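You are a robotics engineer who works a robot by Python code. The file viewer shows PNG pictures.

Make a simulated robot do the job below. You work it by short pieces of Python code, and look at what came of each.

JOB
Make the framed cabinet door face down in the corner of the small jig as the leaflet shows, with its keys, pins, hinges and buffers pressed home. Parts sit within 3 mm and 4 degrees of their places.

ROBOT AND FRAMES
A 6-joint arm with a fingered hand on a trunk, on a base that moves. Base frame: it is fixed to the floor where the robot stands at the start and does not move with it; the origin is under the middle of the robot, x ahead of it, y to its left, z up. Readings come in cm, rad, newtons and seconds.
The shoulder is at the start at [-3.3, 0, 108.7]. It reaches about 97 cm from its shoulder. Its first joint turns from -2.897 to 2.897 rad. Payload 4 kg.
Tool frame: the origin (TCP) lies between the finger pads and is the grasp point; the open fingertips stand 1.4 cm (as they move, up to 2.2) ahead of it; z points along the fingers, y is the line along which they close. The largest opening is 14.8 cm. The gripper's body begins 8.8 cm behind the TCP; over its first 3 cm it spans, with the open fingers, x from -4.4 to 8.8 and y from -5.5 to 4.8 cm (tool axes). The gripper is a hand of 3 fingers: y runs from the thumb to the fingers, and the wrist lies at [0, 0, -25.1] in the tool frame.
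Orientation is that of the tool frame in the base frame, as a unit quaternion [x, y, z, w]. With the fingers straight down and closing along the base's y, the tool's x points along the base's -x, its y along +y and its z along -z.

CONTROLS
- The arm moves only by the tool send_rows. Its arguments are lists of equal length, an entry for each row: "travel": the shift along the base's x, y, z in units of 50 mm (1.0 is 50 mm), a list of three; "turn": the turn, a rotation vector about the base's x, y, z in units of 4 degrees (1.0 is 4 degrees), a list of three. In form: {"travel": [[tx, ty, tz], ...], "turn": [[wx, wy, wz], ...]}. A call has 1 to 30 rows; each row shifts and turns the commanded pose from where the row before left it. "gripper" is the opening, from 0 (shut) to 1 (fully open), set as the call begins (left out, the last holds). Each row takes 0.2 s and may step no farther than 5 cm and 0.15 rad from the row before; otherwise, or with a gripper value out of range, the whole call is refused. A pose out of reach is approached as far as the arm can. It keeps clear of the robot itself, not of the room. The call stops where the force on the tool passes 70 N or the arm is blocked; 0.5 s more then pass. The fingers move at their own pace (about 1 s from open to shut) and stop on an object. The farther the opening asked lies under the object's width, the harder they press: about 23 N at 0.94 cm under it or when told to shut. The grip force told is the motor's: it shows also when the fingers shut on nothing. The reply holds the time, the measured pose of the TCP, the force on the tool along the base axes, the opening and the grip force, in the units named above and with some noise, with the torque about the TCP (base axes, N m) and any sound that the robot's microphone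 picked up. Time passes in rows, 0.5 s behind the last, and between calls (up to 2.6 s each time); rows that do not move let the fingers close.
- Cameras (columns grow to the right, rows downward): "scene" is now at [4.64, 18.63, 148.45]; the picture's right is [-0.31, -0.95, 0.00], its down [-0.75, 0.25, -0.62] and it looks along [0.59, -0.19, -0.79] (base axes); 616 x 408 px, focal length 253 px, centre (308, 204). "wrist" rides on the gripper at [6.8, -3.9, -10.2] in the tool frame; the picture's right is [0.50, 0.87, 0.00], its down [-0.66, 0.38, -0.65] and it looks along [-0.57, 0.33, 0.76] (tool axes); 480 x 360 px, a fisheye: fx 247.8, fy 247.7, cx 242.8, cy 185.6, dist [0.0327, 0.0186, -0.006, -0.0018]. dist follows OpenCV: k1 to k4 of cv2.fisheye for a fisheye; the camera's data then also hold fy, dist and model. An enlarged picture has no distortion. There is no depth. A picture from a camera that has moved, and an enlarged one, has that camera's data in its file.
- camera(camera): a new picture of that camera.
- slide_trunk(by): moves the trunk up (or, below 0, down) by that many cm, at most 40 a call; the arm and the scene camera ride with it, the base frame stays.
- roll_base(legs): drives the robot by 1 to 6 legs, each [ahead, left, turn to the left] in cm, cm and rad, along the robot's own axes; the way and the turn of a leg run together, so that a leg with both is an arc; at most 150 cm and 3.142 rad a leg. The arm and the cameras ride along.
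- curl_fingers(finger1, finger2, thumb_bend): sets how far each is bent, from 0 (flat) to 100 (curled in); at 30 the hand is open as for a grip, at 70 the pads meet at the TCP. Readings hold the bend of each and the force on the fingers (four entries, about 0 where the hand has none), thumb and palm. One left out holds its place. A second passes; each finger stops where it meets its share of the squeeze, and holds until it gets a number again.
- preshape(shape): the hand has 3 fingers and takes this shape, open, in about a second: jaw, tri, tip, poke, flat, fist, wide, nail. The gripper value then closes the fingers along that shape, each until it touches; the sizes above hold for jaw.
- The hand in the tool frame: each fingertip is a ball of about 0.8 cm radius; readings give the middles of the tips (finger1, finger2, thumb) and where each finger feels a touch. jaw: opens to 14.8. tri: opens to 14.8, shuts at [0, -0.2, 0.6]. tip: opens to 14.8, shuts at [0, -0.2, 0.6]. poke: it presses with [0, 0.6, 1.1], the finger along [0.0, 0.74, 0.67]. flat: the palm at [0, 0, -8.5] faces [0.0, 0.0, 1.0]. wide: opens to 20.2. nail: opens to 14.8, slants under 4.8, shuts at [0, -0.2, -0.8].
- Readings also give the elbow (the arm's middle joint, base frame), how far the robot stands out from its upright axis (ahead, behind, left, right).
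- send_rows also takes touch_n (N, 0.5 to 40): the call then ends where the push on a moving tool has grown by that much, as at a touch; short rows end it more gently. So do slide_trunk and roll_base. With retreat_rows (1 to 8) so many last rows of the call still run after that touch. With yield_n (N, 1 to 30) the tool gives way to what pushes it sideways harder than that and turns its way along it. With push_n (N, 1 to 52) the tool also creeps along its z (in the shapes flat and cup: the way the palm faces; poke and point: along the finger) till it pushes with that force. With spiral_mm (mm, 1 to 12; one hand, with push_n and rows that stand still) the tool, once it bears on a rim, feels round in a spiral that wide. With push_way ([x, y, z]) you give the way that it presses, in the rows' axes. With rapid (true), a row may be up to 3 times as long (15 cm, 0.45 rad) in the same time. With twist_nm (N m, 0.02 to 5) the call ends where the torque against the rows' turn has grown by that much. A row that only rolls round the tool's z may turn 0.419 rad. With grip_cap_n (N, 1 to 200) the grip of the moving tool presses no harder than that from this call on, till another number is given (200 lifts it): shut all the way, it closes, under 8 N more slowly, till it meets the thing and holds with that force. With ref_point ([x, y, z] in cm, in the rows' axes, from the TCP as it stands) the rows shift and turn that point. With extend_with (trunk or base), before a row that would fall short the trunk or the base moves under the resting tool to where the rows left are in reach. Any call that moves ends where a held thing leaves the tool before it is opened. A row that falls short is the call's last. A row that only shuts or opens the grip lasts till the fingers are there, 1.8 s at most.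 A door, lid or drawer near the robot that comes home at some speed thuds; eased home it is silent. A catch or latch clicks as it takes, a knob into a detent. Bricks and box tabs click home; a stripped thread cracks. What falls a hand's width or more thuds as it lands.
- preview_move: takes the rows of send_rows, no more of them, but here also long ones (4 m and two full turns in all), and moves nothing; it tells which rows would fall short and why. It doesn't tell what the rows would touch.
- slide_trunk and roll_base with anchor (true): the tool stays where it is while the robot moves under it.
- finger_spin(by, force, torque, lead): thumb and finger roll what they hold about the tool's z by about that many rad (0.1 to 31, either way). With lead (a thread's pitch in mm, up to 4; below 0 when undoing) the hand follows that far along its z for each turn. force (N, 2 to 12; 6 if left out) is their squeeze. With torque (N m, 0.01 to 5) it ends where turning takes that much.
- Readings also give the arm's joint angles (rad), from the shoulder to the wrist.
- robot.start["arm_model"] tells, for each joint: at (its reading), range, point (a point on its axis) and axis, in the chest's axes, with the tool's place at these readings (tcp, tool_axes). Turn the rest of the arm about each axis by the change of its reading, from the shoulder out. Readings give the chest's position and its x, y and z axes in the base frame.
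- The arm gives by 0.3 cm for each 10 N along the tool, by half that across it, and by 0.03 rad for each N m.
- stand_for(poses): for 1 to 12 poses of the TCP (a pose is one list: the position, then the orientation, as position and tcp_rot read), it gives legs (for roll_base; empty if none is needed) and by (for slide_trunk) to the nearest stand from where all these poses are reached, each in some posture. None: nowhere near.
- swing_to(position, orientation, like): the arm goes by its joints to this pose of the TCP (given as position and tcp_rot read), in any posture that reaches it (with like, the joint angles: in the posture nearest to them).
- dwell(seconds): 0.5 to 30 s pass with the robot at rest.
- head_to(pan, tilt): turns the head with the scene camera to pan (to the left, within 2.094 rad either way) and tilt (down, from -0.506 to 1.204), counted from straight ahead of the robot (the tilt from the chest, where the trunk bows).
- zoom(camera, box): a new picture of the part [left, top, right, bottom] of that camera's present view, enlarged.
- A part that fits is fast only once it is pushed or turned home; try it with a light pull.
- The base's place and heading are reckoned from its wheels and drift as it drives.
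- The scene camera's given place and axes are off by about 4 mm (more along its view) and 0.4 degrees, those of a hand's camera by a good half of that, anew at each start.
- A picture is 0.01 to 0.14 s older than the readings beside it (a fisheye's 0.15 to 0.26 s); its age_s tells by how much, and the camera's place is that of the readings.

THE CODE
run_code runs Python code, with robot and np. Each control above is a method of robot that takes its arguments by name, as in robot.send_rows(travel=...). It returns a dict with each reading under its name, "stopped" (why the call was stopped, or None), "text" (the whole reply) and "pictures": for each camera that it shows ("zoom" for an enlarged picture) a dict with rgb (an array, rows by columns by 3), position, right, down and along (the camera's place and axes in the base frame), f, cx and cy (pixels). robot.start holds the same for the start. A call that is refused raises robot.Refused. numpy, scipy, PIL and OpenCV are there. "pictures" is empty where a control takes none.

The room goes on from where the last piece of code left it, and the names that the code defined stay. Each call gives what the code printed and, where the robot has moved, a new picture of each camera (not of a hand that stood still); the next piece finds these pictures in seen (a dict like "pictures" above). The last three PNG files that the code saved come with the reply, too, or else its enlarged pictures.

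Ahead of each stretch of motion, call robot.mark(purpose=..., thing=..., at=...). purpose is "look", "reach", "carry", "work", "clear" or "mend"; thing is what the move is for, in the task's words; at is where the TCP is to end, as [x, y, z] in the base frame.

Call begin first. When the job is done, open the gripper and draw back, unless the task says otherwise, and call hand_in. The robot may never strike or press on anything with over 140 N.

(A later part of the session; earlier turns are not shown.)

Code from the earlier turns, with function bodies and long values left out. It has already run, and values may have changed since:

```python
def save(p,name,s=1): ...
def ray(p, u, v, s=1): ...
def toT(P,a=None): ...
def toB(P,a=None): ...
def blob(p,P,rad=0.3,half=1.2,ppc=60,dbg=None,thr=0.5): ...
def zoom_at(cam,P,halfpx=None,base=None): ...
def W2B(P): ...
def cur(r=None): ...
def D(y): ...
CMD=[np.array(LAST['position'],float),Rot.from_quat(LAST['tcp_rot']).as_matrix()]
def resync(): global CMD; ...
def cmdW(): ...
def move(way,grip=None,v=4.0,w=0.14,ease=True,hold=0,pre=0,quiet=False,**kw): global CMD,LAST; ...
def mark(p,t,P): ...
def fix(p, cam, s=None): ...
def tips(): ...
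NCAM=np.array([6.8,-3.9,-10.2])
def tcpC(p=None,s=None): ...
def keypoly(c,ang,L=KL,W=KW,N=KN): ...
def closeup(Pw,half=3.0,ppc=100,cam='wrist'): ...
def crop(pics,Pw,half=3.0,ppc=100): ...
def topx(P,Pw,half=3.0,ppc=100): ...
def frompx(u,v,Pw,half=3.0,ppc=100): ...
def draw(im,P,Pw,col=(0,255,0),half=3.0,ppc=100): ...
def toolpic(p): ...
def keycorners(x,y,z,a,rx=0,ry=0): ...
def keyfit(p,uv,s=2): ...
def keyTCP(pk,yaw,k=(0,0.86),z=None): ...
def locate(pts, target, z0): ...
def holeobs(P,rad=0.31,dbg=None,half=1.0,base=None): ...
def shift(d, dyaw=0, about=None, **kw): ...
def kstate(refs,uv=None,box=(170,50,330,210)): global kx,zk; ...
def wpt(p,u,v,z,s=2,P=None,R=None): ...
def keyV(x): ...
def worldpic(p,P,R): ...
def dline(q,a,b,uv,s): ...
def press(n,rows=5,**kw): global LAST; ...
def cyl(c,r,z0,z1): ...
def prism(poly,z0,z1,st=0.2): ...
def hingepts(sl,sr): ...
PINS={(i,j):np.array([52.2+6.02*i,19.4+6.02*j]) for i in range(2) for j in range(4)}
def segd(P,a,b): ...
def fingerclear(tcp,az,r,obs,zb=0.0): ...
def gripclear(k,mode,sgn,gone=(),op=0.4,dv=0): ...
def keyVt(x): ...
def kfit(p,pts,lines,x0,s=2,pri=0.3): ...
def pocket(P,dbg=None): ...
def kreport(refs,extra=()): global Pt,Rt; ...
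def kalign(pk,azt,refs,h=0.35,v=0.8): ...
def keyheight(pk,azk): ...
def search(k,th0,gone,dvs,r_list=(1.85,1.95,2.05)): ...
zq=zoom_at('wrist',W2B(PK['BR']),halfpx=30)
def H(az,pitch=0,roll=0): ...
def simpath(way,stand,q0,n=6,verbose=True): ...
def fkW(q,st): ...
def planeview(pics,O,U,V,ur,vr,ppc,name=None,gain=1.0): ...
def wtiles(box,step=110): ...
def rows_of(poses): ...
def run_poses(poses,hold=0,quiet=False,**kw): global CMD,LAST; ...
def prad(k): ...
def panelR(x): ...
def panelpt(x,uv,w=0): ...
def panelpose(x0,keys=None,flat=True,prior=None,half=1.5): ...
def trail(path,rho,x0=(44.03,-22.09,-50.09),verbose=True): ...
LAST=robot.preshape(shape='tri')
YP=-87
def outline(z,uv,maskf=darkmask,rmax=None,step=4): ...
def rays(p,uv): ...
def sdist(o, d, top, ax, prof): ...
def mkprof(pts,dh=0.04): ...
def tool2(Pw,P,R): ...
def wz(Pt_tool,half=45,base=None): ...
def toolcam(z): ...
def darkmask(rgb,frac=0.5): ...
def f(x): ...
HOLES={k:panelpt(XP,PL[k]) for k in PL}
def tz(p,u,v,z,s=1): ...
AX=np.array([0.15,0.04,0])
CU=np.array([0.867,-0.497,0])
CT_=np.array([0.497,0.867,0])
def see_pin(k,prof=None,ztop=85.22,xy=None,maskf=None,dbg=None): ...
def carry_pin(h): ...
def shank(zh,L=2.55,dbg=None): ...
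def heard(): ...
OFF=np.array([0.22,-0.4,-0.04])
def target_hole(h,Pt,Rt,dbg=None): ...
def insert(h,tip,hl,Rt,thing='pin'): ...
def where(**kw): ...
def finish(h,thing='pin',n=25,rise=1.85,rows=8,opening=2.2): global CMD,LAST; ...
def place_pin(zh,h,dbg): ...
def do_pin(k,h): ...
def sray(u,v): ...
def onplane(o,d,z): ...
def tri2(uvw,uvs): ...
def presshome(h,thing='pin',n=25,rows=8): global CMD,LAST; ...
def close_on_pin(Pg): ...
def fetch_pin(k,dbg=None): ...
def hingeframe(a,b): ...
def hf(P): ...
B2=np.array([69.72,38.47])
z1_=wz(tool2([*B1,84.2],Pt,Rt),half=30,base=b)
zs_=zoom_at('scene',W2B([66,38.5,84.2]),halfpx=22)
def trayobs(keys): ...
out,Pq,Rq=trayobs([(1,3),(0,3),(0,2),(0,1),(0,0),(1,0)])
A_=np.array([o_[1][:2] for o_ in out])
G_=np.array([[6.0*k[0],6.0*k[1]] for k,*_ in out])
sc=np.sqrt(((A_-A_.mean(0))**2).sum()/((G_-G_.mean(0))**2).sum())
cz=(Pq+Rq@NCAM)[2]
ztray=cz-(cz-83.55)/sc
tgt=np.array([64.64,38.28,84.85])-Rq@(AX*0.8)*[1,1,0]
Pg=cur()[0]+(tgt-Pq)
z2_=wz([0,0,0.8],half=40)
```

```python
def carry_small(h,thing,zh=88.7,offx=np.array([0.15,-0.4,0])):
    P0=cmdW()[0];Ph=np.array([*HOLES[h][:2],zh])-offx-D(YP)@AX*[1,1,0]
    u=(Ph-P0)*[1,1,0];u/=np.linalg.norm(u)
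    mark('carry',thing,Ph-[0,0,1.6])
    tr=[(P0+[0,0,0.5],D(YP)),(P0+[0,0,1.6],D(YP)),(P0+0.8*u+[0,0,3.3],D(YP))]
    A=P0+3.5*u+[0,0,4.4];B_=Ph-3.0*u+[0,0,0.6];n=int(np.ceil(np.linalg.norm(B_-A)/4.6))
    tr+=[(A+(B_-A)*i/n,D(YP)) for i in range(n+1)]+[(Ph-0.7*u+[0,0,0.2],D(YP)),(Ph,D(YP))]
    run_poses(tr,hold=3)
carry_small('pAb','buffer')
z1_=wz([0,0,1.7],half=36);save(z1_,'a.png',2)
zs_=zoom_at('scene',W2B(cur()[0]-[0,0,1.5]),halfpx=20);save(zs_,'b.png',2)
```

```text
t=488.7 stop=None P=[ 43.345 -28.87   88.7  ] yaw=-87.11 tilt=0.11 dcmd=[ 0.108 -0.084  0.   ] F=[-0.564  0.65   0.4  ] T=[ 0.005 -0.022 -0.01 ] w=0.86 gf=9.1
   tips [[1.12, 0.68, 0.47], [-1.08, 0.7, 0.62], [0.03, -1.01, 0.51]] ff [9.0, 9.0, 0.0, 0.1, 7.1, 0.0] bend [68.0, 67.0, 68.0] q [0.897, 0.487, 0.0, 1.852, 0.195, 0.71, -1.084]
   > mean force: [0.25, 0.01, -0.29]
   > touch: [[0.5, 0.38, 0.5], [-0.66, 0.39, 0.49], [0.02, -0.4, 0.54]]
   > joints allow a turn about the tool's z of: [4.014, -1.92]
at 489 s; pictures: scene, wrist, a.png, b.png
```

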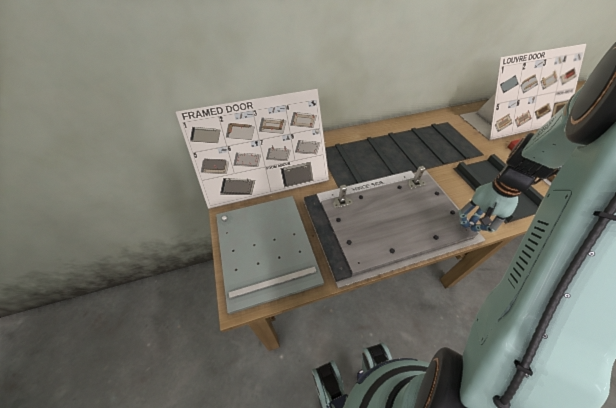

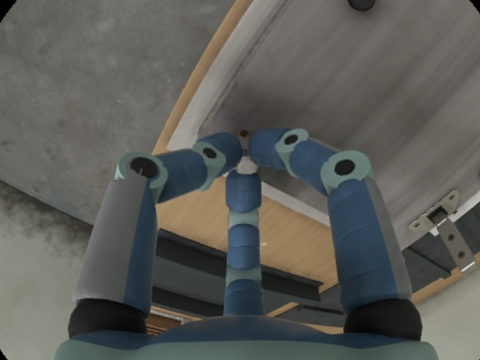

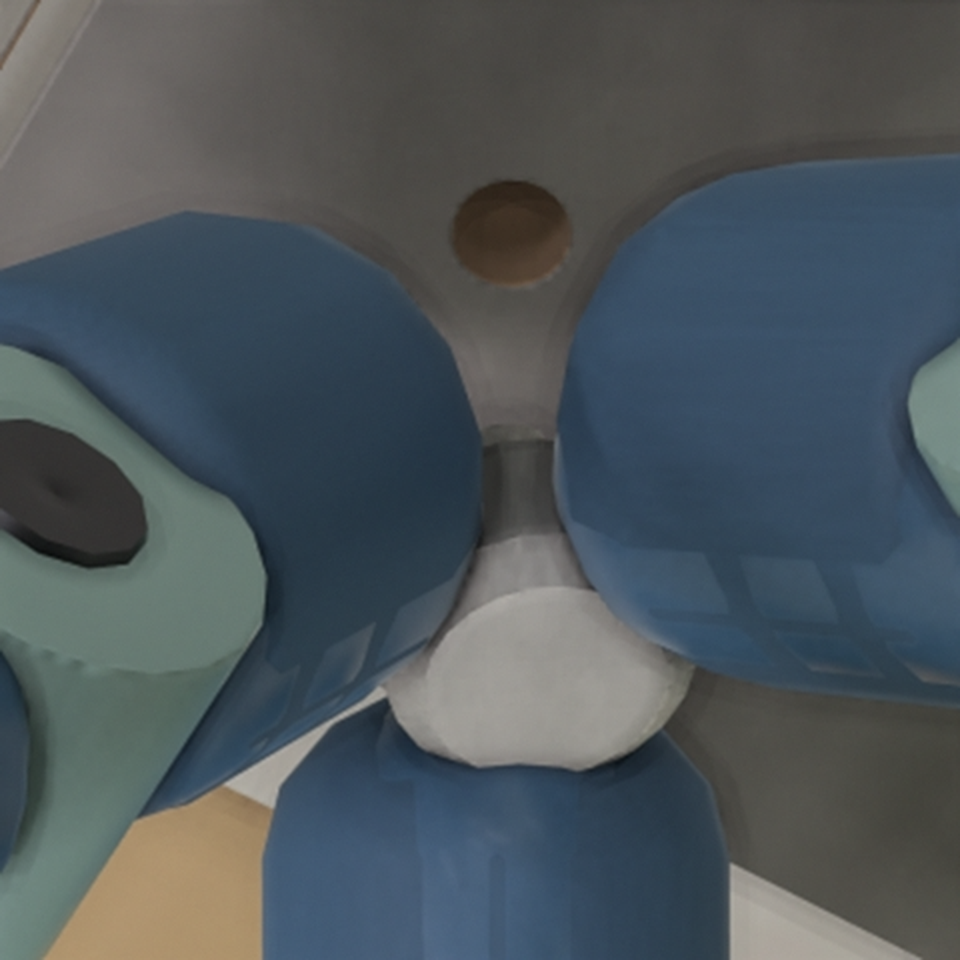

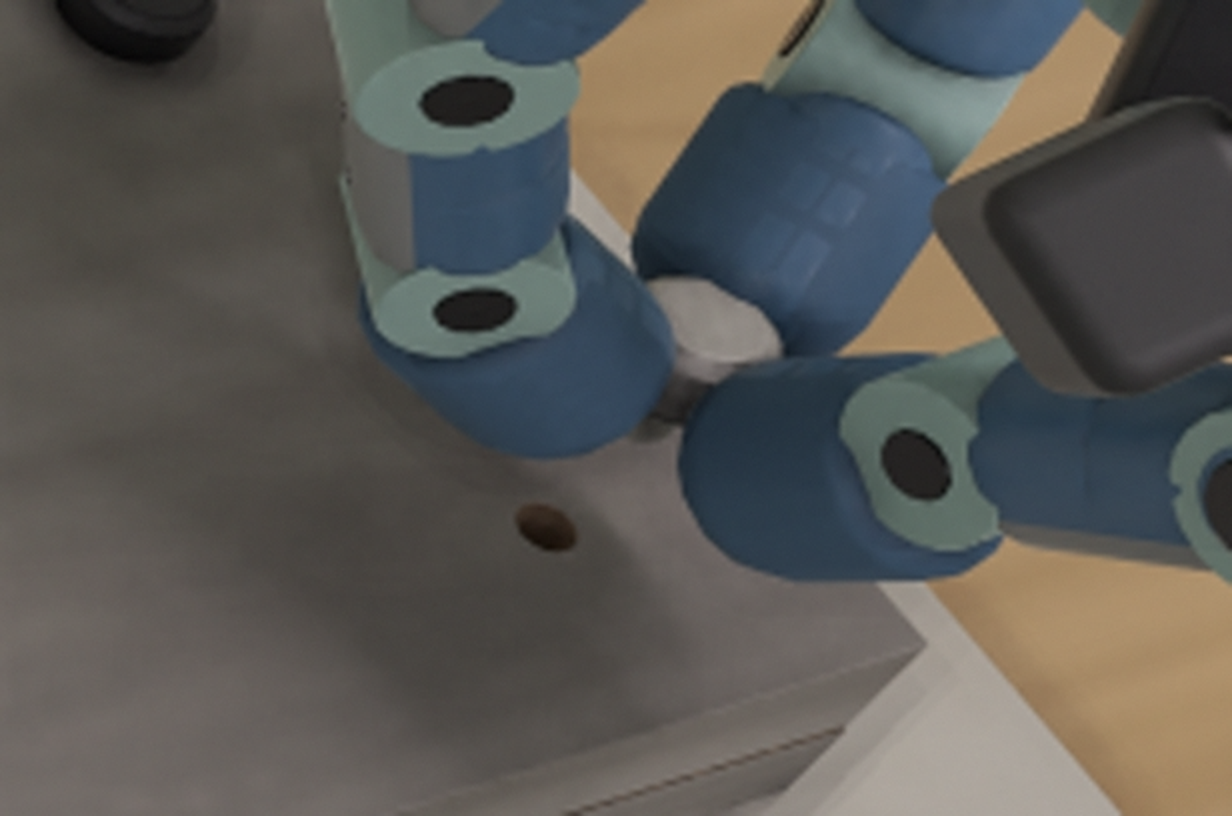

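```python
fs=fix(zs_,'scene');Pt,Rt=cur()[0]+OFF,tcpC()[1];ws=worldpic(z1_,Pt,Rt)
hw=onplane(*ray(ws,511,234,2),85.43);hs=onplane(*sray(547,527),85.43);print(hw-HOLES['pAb'],hs-HOLES['pAb'],'hole r',np.linalg.norm(onplane(*ray(ws,451,234,2),85.43)-onplane(*ray(ws,572,234,2),85.43))/2)
print('tip',tri2((517,461),(657,428)));print('top',tri2((545,682),(715,322)))
top=tz(z1_,545,682,0.25,2);print('top tool',top,Pt+Rt@top-hw)
for zz in (1.7,1.8,1.9,2.0): print(zz,tz(z1_,517,461,zz,2),Pt+Rt@tz(z1_,517,461,zz,2)-hw)
```

```text
[0.041 0.194 0.   ] [-0.031 -0.038  0.   ] hole r 0.2832015729291174
tip (array([-0.015,  0.047,  2.013]), array([-0.132,  0.04 ,  1.975]))
top (array([ 0.192, -0.082,  3.262]), array([ 0.19 , -0.082,  3.261]))
top tool [0.163 0.215 0.25 ] [ 0.312 -0.256  2.98 ]
1.7 [0.216 0.065 1.7  ] [ 0.159 -0.212  1.53 ]
1.8 [0.161 0.099 1.8  ] [ 0.195 -0.265  1.43 ]
1.9 [0.105 0.132 1.9  ] [ 0.231 -0.319  1.33 ]
2.0 [0.05  0.165 2.   ] [ 0.267 -0.372  1.23 ]
at 489 s; pictures: none, as the robot has not moved
```

```python
hl=tool2(hw,Pt,Rt);tipb=np.array([0.25,0.053,1.7]);print(hl)
d_=Rt@(hl-tipb);print(d_)
resync();P0_=cur()[0];P1=P0_+d_*[1,1,0]
mark('carry','buffer',P1-[0,0,1.75])
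move([(P1-[0,0,1.1],None),(P1-[0,0,2.1],None)],v=0.25,ease=False,touch_n=6,hold=1)
print('lowered',P0_-cur()[0])
z2_=wz([0,0,1.7],half=36);save(z2_,'a.png',2)
zs_=zoom_at('scene',W2B(cur()[0]-[0,0,1.0]),halfpx=20);save(zs_,'b.png',2)
```

```text
[ 0.436 -0.083  3.23 ]
[-0.145  0.178 -1.53 ]
t=491.2 stop=stopped in row 10: the force on the tool changed by as much as was asked; the commanded pose now lies on the row's line, as far along as the tool got P=[ 43.112 -28.557  87.01 ] yaw=-87.11 tilt=0.16 dcmd=[-0.088  0.135  0.41 ] F=[-0.416  0.409  0.9  ] T=[ 0.005 -0.022 -0.03 ] w=0.9 gf=8.7
   tips [[1.12, 0.68, 0.47], [-1.08, 0.64, 0.47], [0.03, -1.01, 0.51]] ff [9.5, 9.9, 0.1, 0.1, 6.7, 0.1] bend [68.0, 68.0, 68.0] q [0.894, 0.513, 0.0, 1.869, 0.208, 0.665, -1.093]
   > touch: [[0.5, 0.47, 0.46], [-0.69, 0.37, 0.62], [-0.03, -0.4, 0.63]]
   > joints allow a turn about the tool's z of: [4.014, -1.92]
   > stopped in row 10: the force on the tool changed by as much as was asked; the commanded pose now lies on the row's line, as far along as the tool got
lowered [ 0.233 -0.313  1.69 ]
at 491 s; pictures: scene, wrist, a.png, b.png
```

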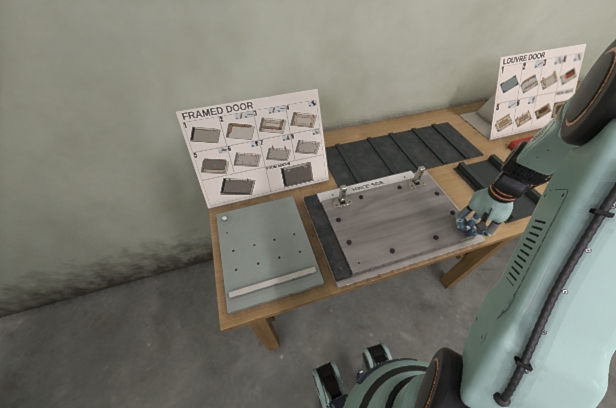

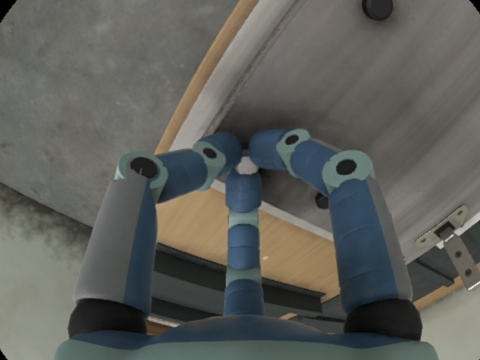

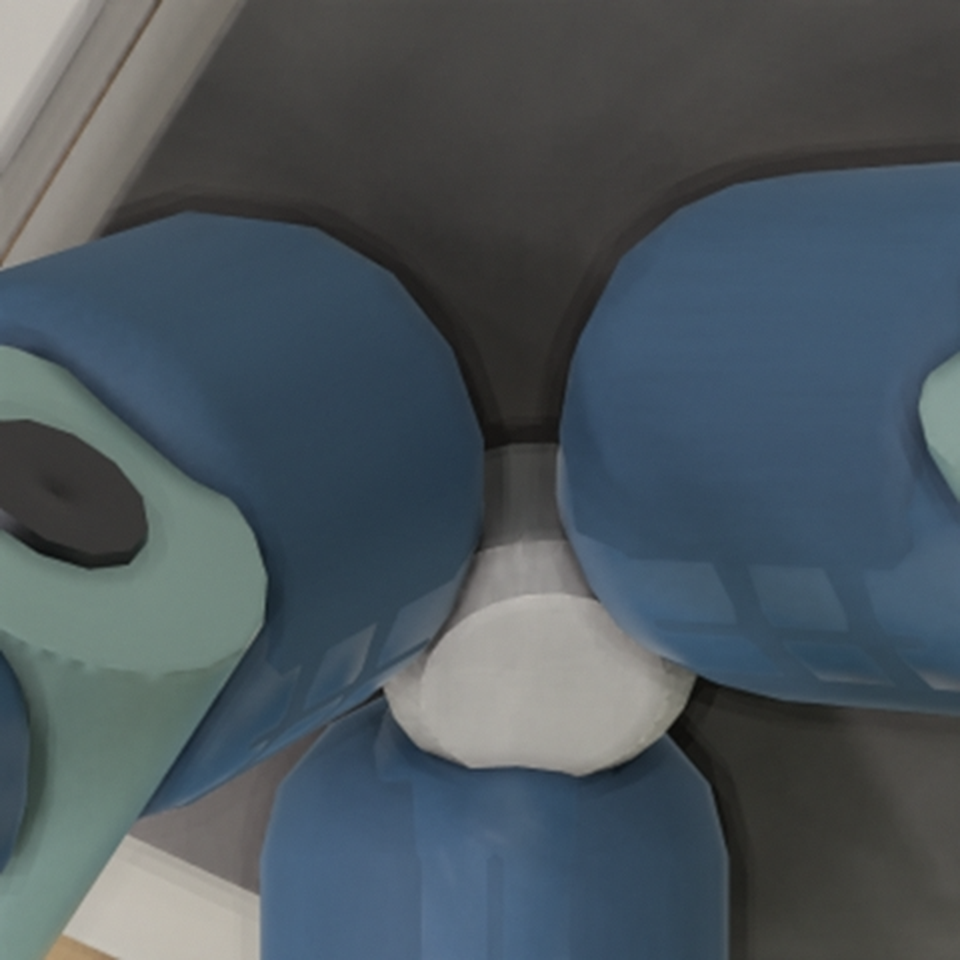

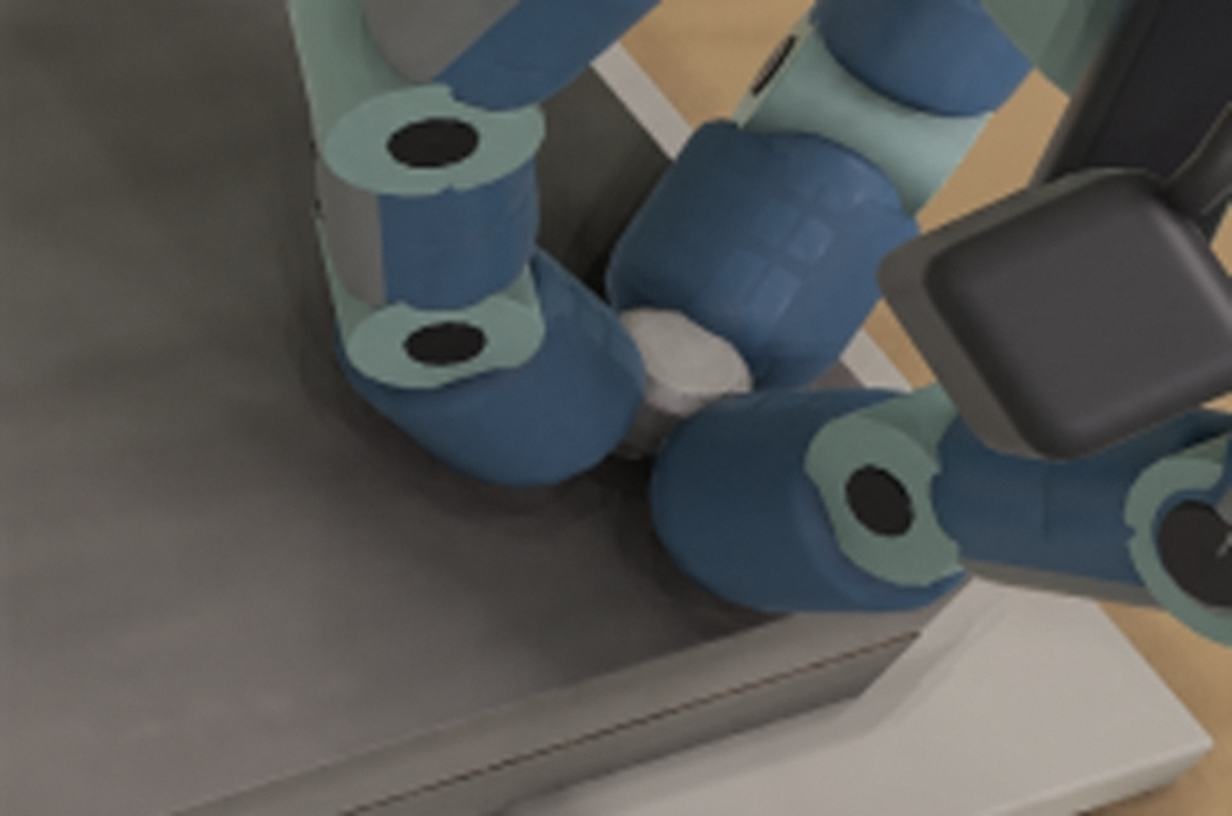

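```python
fs=fix(zs_,'scene')
for zz in (86.6,86.7,86.8): print(zz,onplane(*sray(685,360),zz)-hs)
Pt,Rt=cur()[0]+OFF,tcpC()[1]
b=robot.camera(camera='wrist')['pictures']['wrist']
zp=wz(tool2(HOLES['pF1']+[0,0,0.5],Pt,Rt),half=30,base=b);save(zp,'a.png',2)
zq=zoom_at('scene',W2B(HOLES['pF1']),halfpx=20);save(zq,'b.png',2)
```

```text
86.6 [ 0.055 -0.065  1.17 ]
86.7 [0.017 0.026 1.27 ]
86.8 [-0.022  0.117  1.37 ]
Traceback (most recent call last):
  File "code208", line 6, in <module>
    zp=wz(tool2(HOLES['pF1']+[0,0,0.5],Pt,Rt),half=30,base=b);save(zp,'a.png',2)
                                                              ~~~~^^^^^^^^^^^^^^
  File "code1", line 6, in save
    im=Image.fromarray(p['rgb'])
                       ~^^^^^^^
TypeError: 'NoneType' object is not subscriptable
at 491 s; pictures: none, as the robot has not moved
```

```python
resync();P0_=cur()[0]
mark('reach','buffer',P0_+[0,0,1.6])
move([(P0_+[0,0,0.08],None)],grip=2.3/14.8,hold=4,quiet=True)
move([(P0_+[0.03,-0.05,1.65],None)],v=1.0,hold=1)
z2_=wz([0,0,2.2],half=36);save(z2_,'a.png',2)
zs_=zoom_at('scene',W2B(cur()[0]-[0,0,2.0]),halfpx=20);save(zs_,'b.png',2)
```

```text
t=493.8 stop=None P=[ 43.169 -28.705  88.54 ] yaw=-87.11 tilt=0.16 dcmd=[ 0.027 -0.097 -0.12 ] F=[-0.727 -0.031 -0.4  ] T=[ 0.017  0.027 -0.03 ] w=2.39 gf=0.0
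   tips [[1.73, 0.96, 0.64], [-1.65, 0.97, 0.63], [-0.01, -1.87, 0.59]] ff [0.0, 0.0, 0.0, 0.0, 0.0, 0.1] bend [64.0, 64.0, 63.0] q [0.899, 0.483, 0.0, 1.864, 0.197, 0.702, -1.087]
   > joints allow a turn about the tool's z of: [4.014, -1.92]
at 494 s; pictures: scene, wrist, a.png, b.png
```

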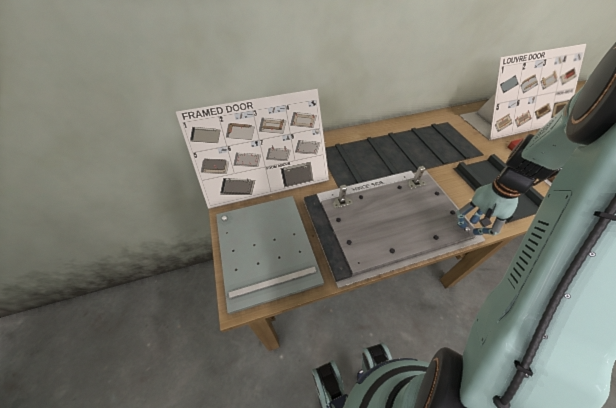

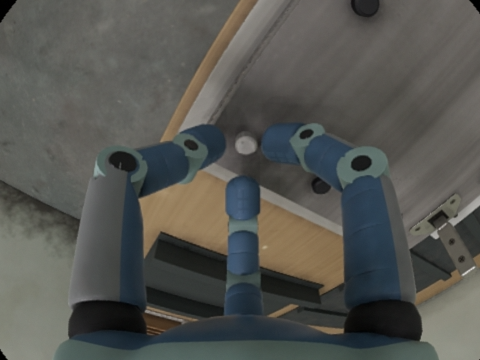

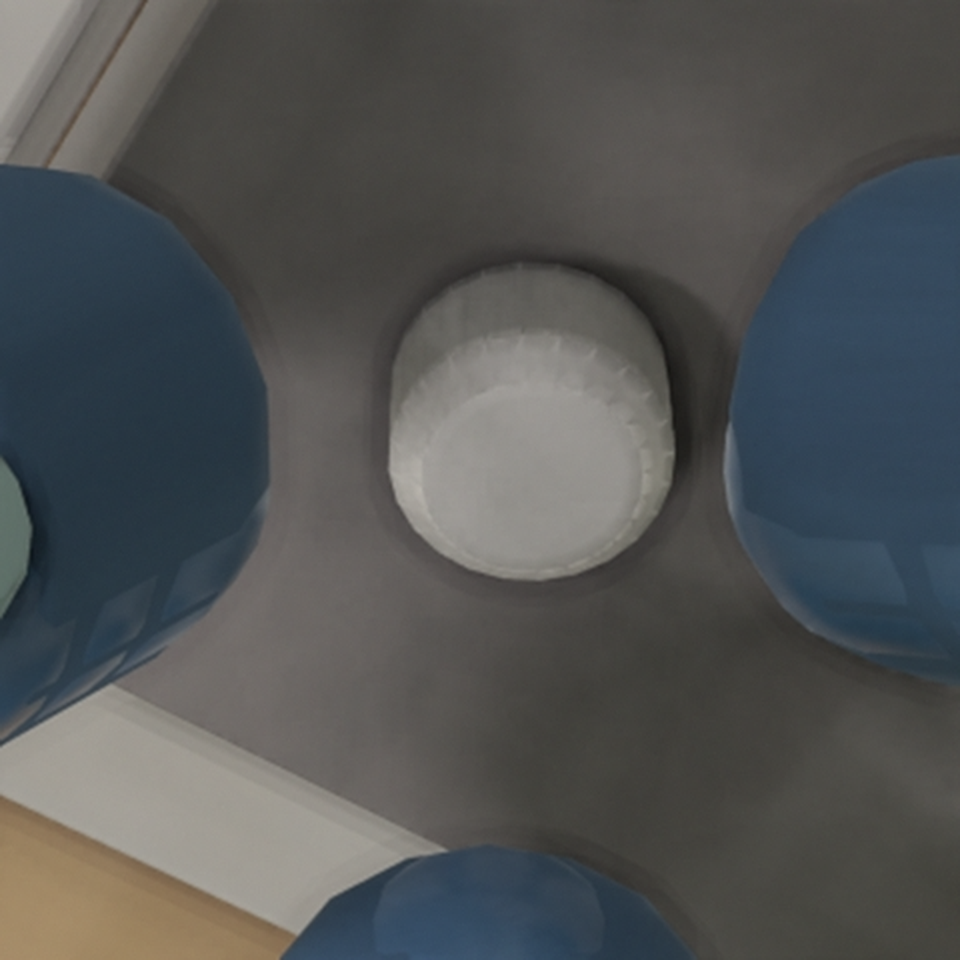

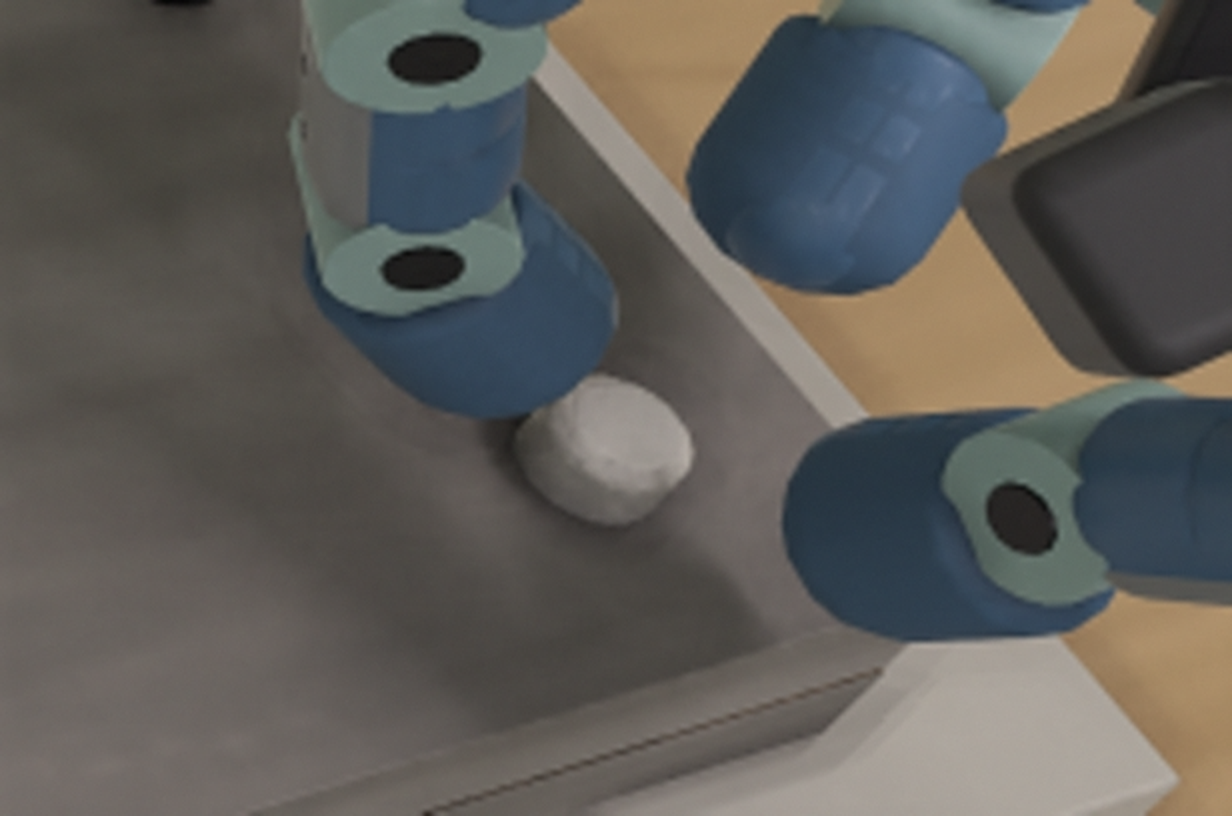

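```python
for zz in (1.9,2.1,2.3): print(tz(z2_,533,478,zz,2),np.linalg.norm(tz(z2_,388,462,zz+0.18,2)-tz(z2_,676,462,zz+0.18,2)))
hd=tz(z2_,533,478,2.1,2);d_=tcpC()[1]@(hd-AX)*[1,1,0];print(d_)
mark('work','buffer',cur()[0]-[0,0,0.8])
resync();move([(cmdW()[0]+d_*0.8,None)],grip=0.0,grip_cap_n=12,hold=3,quiet=True)
assert LAST['grip_width']<0.5
presshome('pAb','buffer',n=22,rows=7)
```

```text
[0.348 0.072 1.9  ] 1.287346934769757
[0.242 0.138 2.1  ] 1.3083134972252912
[0.135 0.204 2.3  ] 1.329280059680824
[ 0.095  0.096 -0.   ]
  pressed pAb F 22.2 z 87.78 ['heard: snap'] None
at 497 s; pictures: scene, wrist
```

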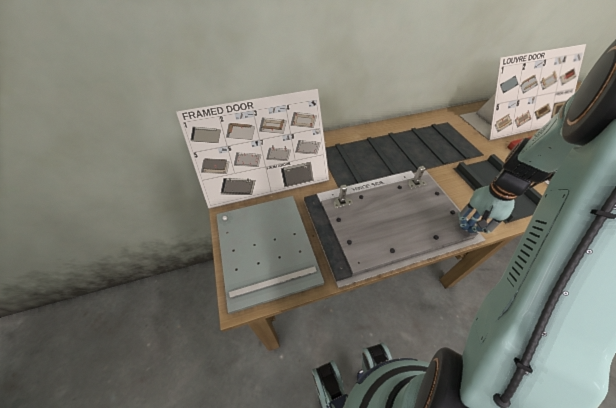

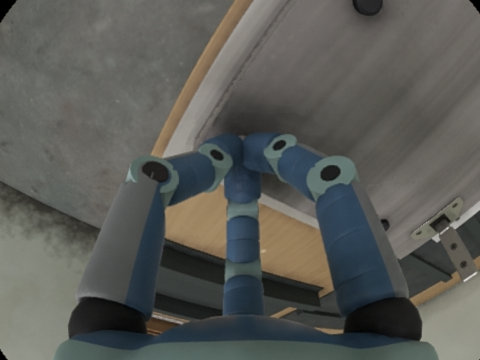

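```python
P0_=cmdW()[0];Ph=np.array([*B2,87.3])-np.array([0.28,-0.2,0])-D(YP)@AX*[1,1,0]
u_=(Ph-P0_)*[1,1,0];u_/=np.linalg.norm(u_)
mark('reach','buffer',Ph-[0,0,2.3])
move([(np.array([*(P0_+0.2*u_)[:2],89.0]),None),(np.array([*(P0_+4*u_)[:2],90.5]),D(YP)),(np.array([54.5,4,90.8]),None),(Ph-4*u_+[0,0,2],D(YP)),(Ph,D(YP))],grip=2.7/14.8,v=4.6,hold=3)
CMD[0]=0.25*CMD[0]+0.75*np.array(LAST['position'])
Pq,Rq=cur()[0]+OFF,tcpC()[1]
z1_=wz(tool2([*B2,84.2],Pq,Rq),half=30);save(z1_,'a.png',2)
```

```text
t=500.9 stop=None P=[69.344 38.589 87.29 ] yaw=-87.27 tilt=0.32 dcmd=[-0.064  0.071 -0.01 ] F=[-0.007  0.825 -0.3  ] T=[ 0.017 -0.014  0.02 ] w=2.58 gf=0.1
   tips [[1.9, 1.06, 0.6], [-1.91, 0.99, 0.62], [0.03, -2.18, 0.57]] ff [0.1, 0.1, 0.1, 0.0, 0.1, 0.0] bend [63.0, 63.0, 63.0] q [-0.478, 0.841, 0.0, 1.107, -0.08, 1.054, 0.471]
   > mean force: [0.0, 0.45, 0.34]
   > joints allow a turn about the tool's z of: [2.443, -3.491]
at 501 s; pictures: scene, wrist, a.png
```

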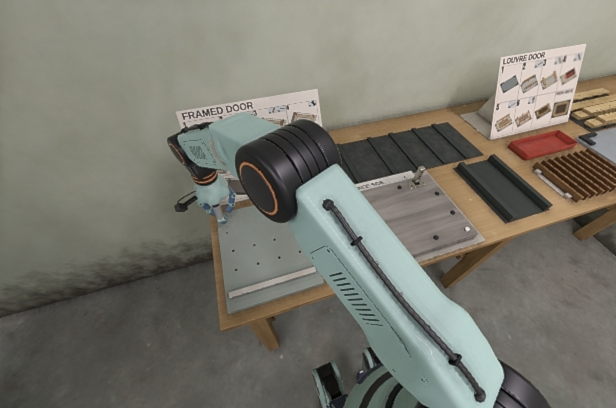

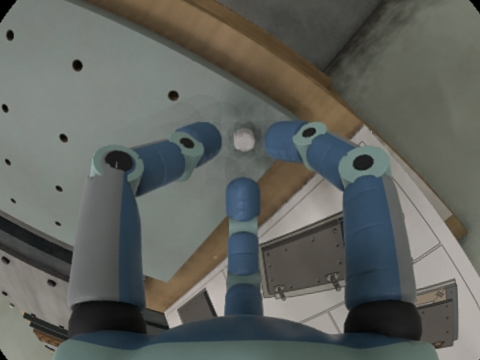

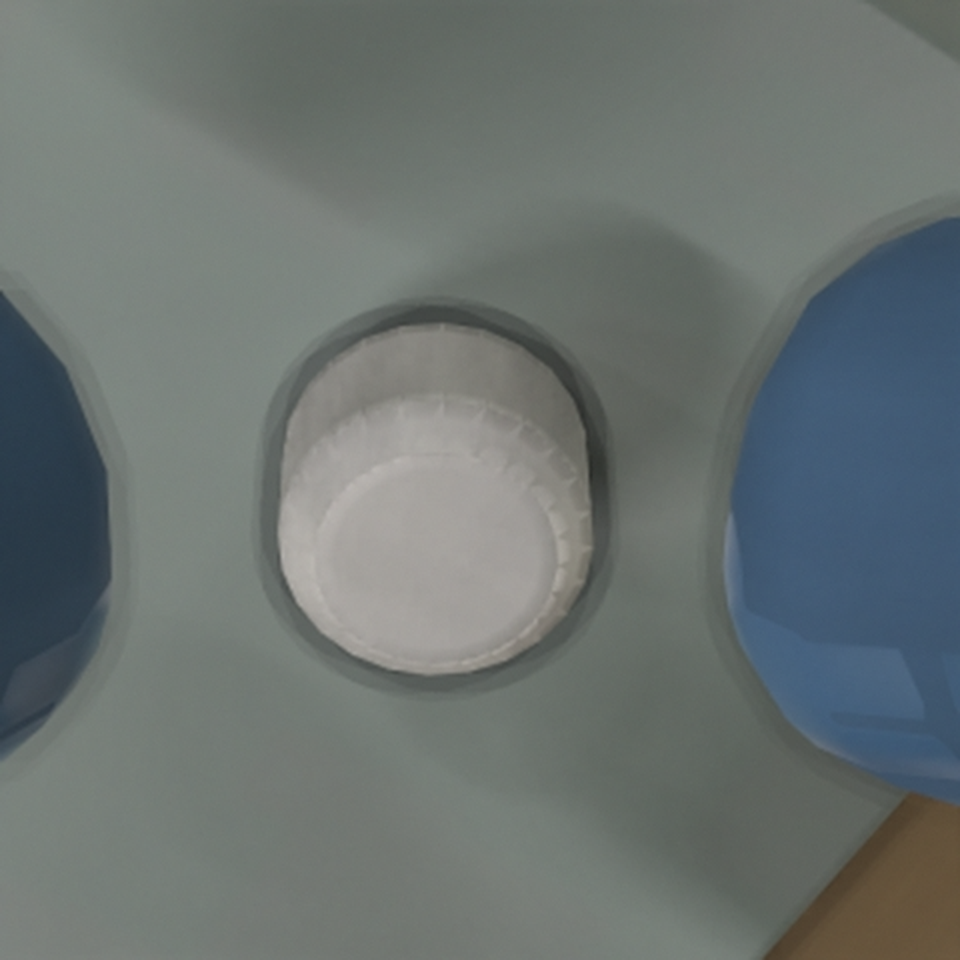

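```python
ws=worldpic(z1_,Pq,Rq);top=onplane(*ray(ws,437,557,2),84.68);print(top,np.linalg.norm(onplane(*ray(ws,278,535,2),84.5)-onplane(*ray(ws,593,535,2),84.5)))
tgt=np.array([top[0],top[1],84.9])-Rq@(AX*0.8)*[1,1,0];Pg=cur()[0]+(tgt-Pq)
move([(Pg+[0,0,0.7],D(YP))],v=1.2,quiet=True)
move([(Pg-[0,0,0.1],None)],v=0.25,ease=False,touch_n=2.5,hold=1)
z2_=wz([0,0,0.8],half=40);save(z2_,'a.png',2)
resync();move([(cmdW()[0]+[0,0,-0.06],None)],grip=0.0,grip_cap_n=9,hold=5)
z3_=wz([0,0,0.8],half=40);save(z3_,'b.png',2)
```

```text
[69.593 38.352 84.68 ] 1.3066238778367443
t=503.3 stop=stopped in row 4: the force on the tool changed by as much as was asked; the commanded pose now lies on the row's line, as far along as the tool got P=[69.263 38.598 85.21 ] yaw=-87.27 tilt=0.32 dcmd=[-0.083 -0.032  0.37 ] F=[ 0.369 -0.603  0.5  ] T=[ 0.01  -0.002  0.03 ] w=2.6 gf=0.0
   tips [[1.79, 1.14, 0.59], [-1.91, 0.99, 0.62], [0.03, -2.18, 0.57]] ff [0.0, 0.1, 0.0, 0.0, 0.1, 0.1] bend [63.0, 63.0, 63.0] q [-0.478, 0.869, 0.0, 1.119, -0.082, 1.016, 0.473]
   > joints allow a turn about the tool's z of: [2.443, -3.491]
   > stopped in row 4: the force on the tool changed by as much as was asked; the commanded pose now lies on the row's line, as far along as the tool got
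t=505.4 stop=None P=[69.361 38.574 85.11 ] yaw=-87.27 tilt=0.32 dcmd=[ 0.097 -0.023 -0.04 ] F=[ 0.697  0.758 -0.5  ] T=[ 0.01  -0.002  0.02 ] w=0.94 gf=8.8
   tips [[1.01, 0.58, 0.62], [-1.04, 0.65, 0.52], [0.02, -1.18, 0.58]] ff [8.3, 8.4, 0.0, 0.1, 7.7, 0.0] bend [68.0, 68.0, 67.0] q [-0.476, 0.871, 0.0, 1.117, -0.082, 1.016, 0.473]
   > mean force: [0.64, 0.13, 0.03]
   > touch: [[0.66, 0.32, 0.6], [-0.62, 0.26, 0.59], [-0.01, -0.68, 0.46]]
   > joints allow a turn about the tool's z of: [2.443, -3.491]
at 505 s; pictures: scene, wrist, a.png, b.png
```

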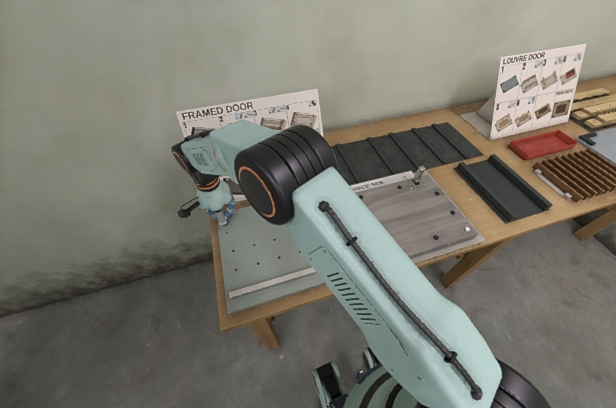

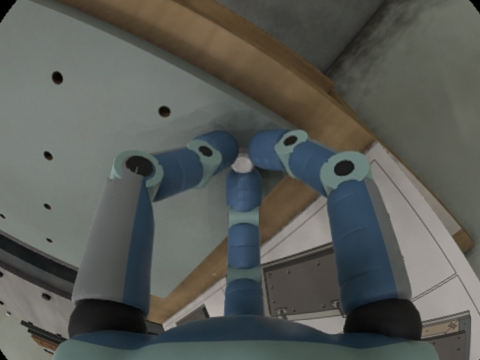

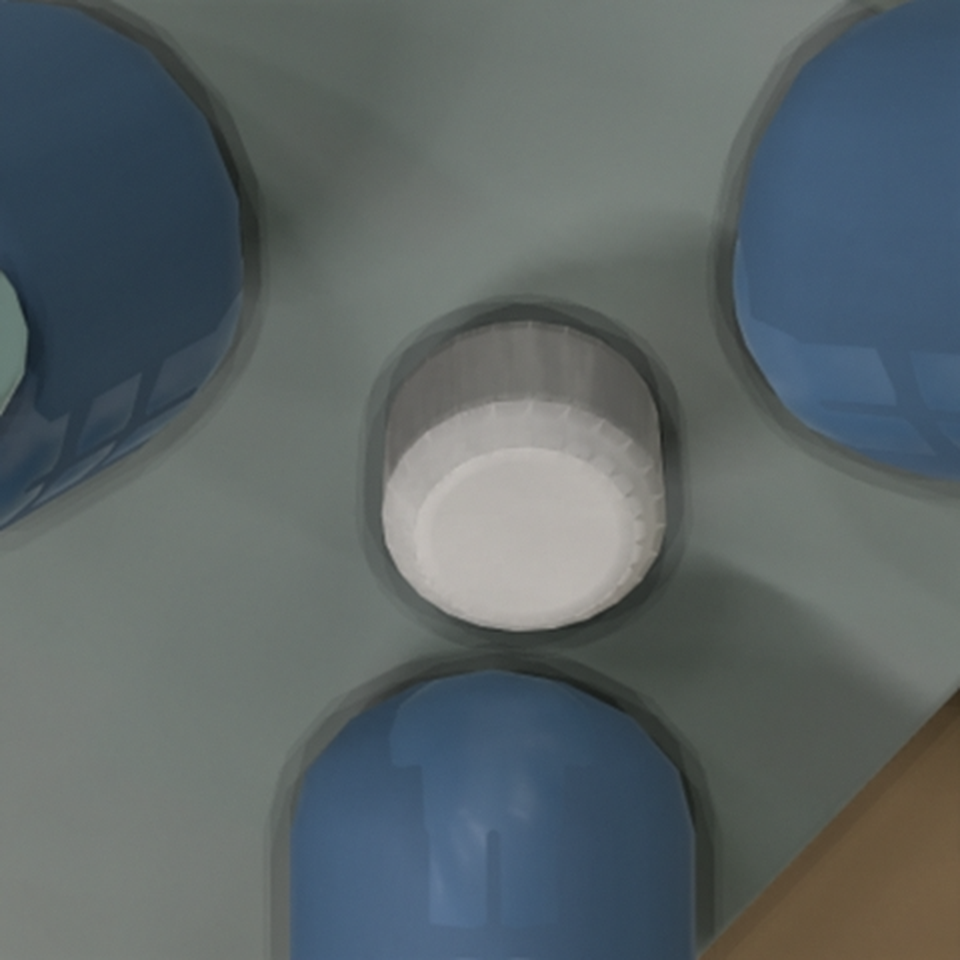

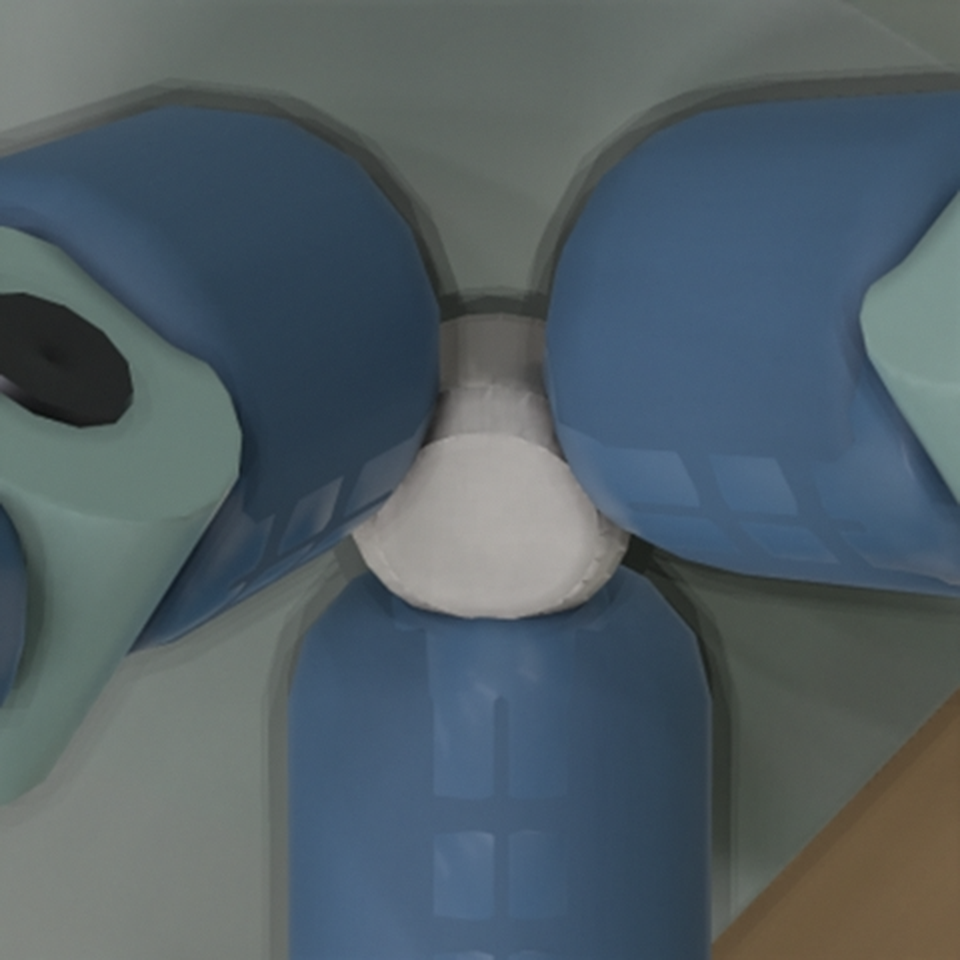

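```python
carry_small('pBb','buffer',offx=np.array([0.25,-0.4,0]))
z1_=wz([0,0,1.7],half=36);save(z1_,'a.png',2)
zs_=zoom_at('scene',W2B(cur()[0]-[0,0,1.5]),halfpx=20);save(zs_,'b.png',2)
```

```text
t=508.9 stop=None P=[43.089  5.833 88.69 ] yaw=-86.70 tilt=0.36 dcmd=[ 0.058  0.02  -0.01 ] F=[0.241 0.148 0.   ] T=[-0.012 -0.007  0.01 ] w=1.04 gf=8.8
   tips [[0.98, 0.63, 0.46], [-1.11, 0.58, 0.48], [0.02, -1.19, 0.56]] ff [7.5, 8.5, 0.0, 0.0, 8.3, 0.0] bend [69.0, 68.0, 67.0] q [0.103, 0.12, 0.0, 2.436, 0.045, 0.428, -0.194]
   > mean force: [0.17, -0.18, -0.29]
   > touch: [[0.58, 0.33, 0.63], [-0.57, 0.23, 0.54], [-0.04, -0.68, 0.53]]
   > joints allow a turn about the tool's z of: [3.142, -2.793]
at 509 s; pictures: scene, wrist, a.png, b.png
```

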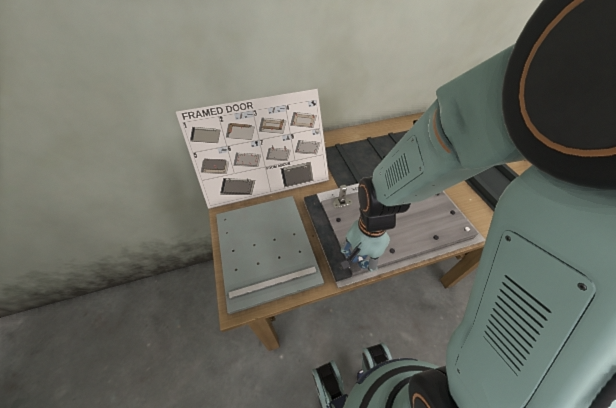

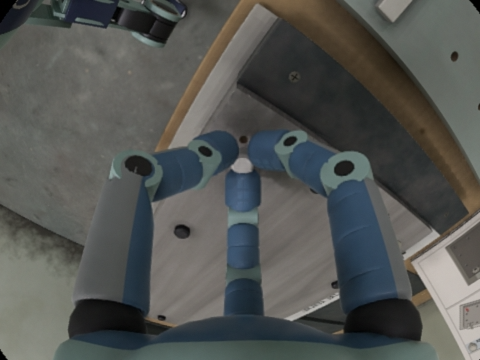

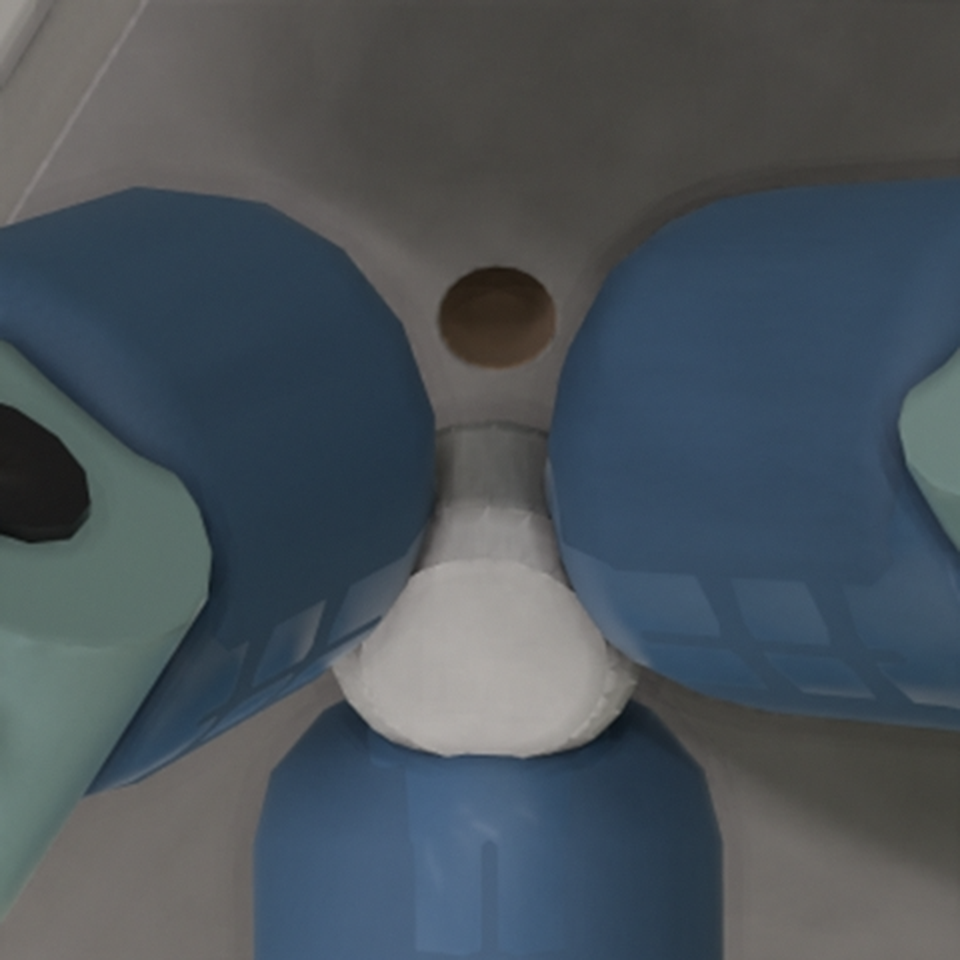

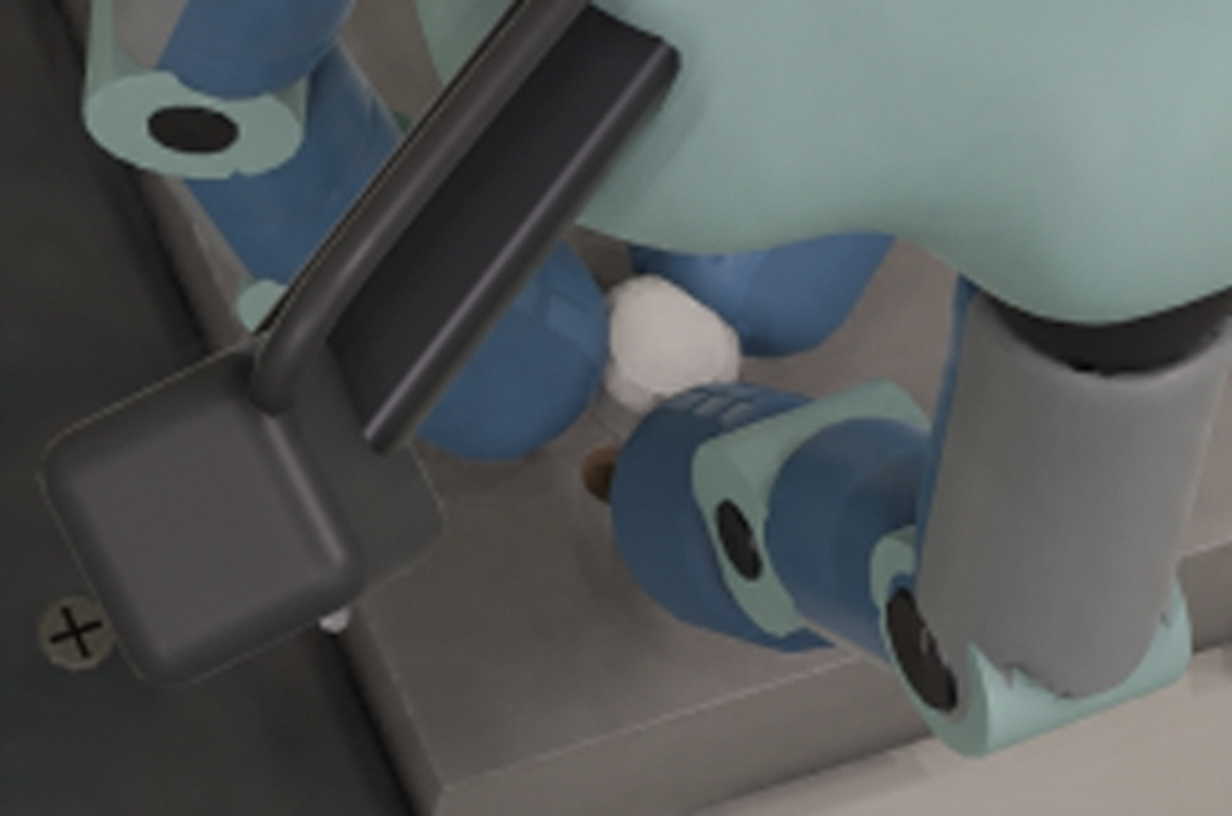

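```python
Pt,Rt=cur()[0]+OFF,tcpC()[1]
top=tz(z1_,482,655,0.3,2);bot=tz(z1_,492,424,1.1,2)-0.65*CU;print(top,bot)
tipb=np.array([*(0.5*(top[:2]+bot[:2])+0.04*CT_[:2]),1.8]);hl=tz(z1_,497,317,Pt[2]-85.43,2);print(tipb,hl)
d_=Rt@(hl-tipb);print(d_)
assert np.linalg.norm(d_[:2])<0.4
resync();P0_=cur()[0];P1=P0_+d_*[1,1,0]
mark('carry','buffer',P1-[0,0,1.7])
move([(P1-[0,0,1.0],None),(P1-[0,0,2.05],None)],v=0.25,ease=False,touch_n=6,hold=1)
print('lowered',P0_-cur()[0])
z2_=wz([0,0,1.7],half=36);save(z2_,'a.png',2)
```

```text
[ 0.121 -0.056  0.3  ] [0.088 0.008 1.1  ]
[0.124 0.011 1.8  ] [0.025 0.08  3.22 ]
[ 0.068 -0.09  -1.421]
t=511.4 stop=stopped in row 10: the force on the tool changed by as much as was asked; the commanded pose now lies on the row's line, as far along as the tool got P=[43.184  5.841 87.04 ] yaw=-86.70 tilt=0.26 dcmd=[0.026 0.098 0.4  ] F=[ 0.922 -0.016  1.   ] T=[-0.019  0.005 -0.01 ] w=1.04 gf=8.6
   tips [[0.98, 0.63, 0.46], [-0.99, 0.56, 0.62], [0.02, -1.19, 0.56]] ff [7.6, 9.5, 0.0, 0.1, 7.7, 0.1] bend [68.0, 68.0, 67.0] q [0.105, 0.171, 0.0, 2.44, 0.049, 0.374, -0.201]
   > touch: [[0.48, 0.32, 0.68], [-0.68, 0.4, 0.72], [-0.08, -0.57, 0.48]]
   > joints allow a turn about the tool's z of: [3.142, -2.793]
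   > stopped in row 10: the force on the tool changed by as much as was asked; the commanded pose now lies on the row's line, as far along as the tool got
lowered [-0.095 -0.008  1.65 ]
at 511 s; pictures: scene, wrist, a.png
```

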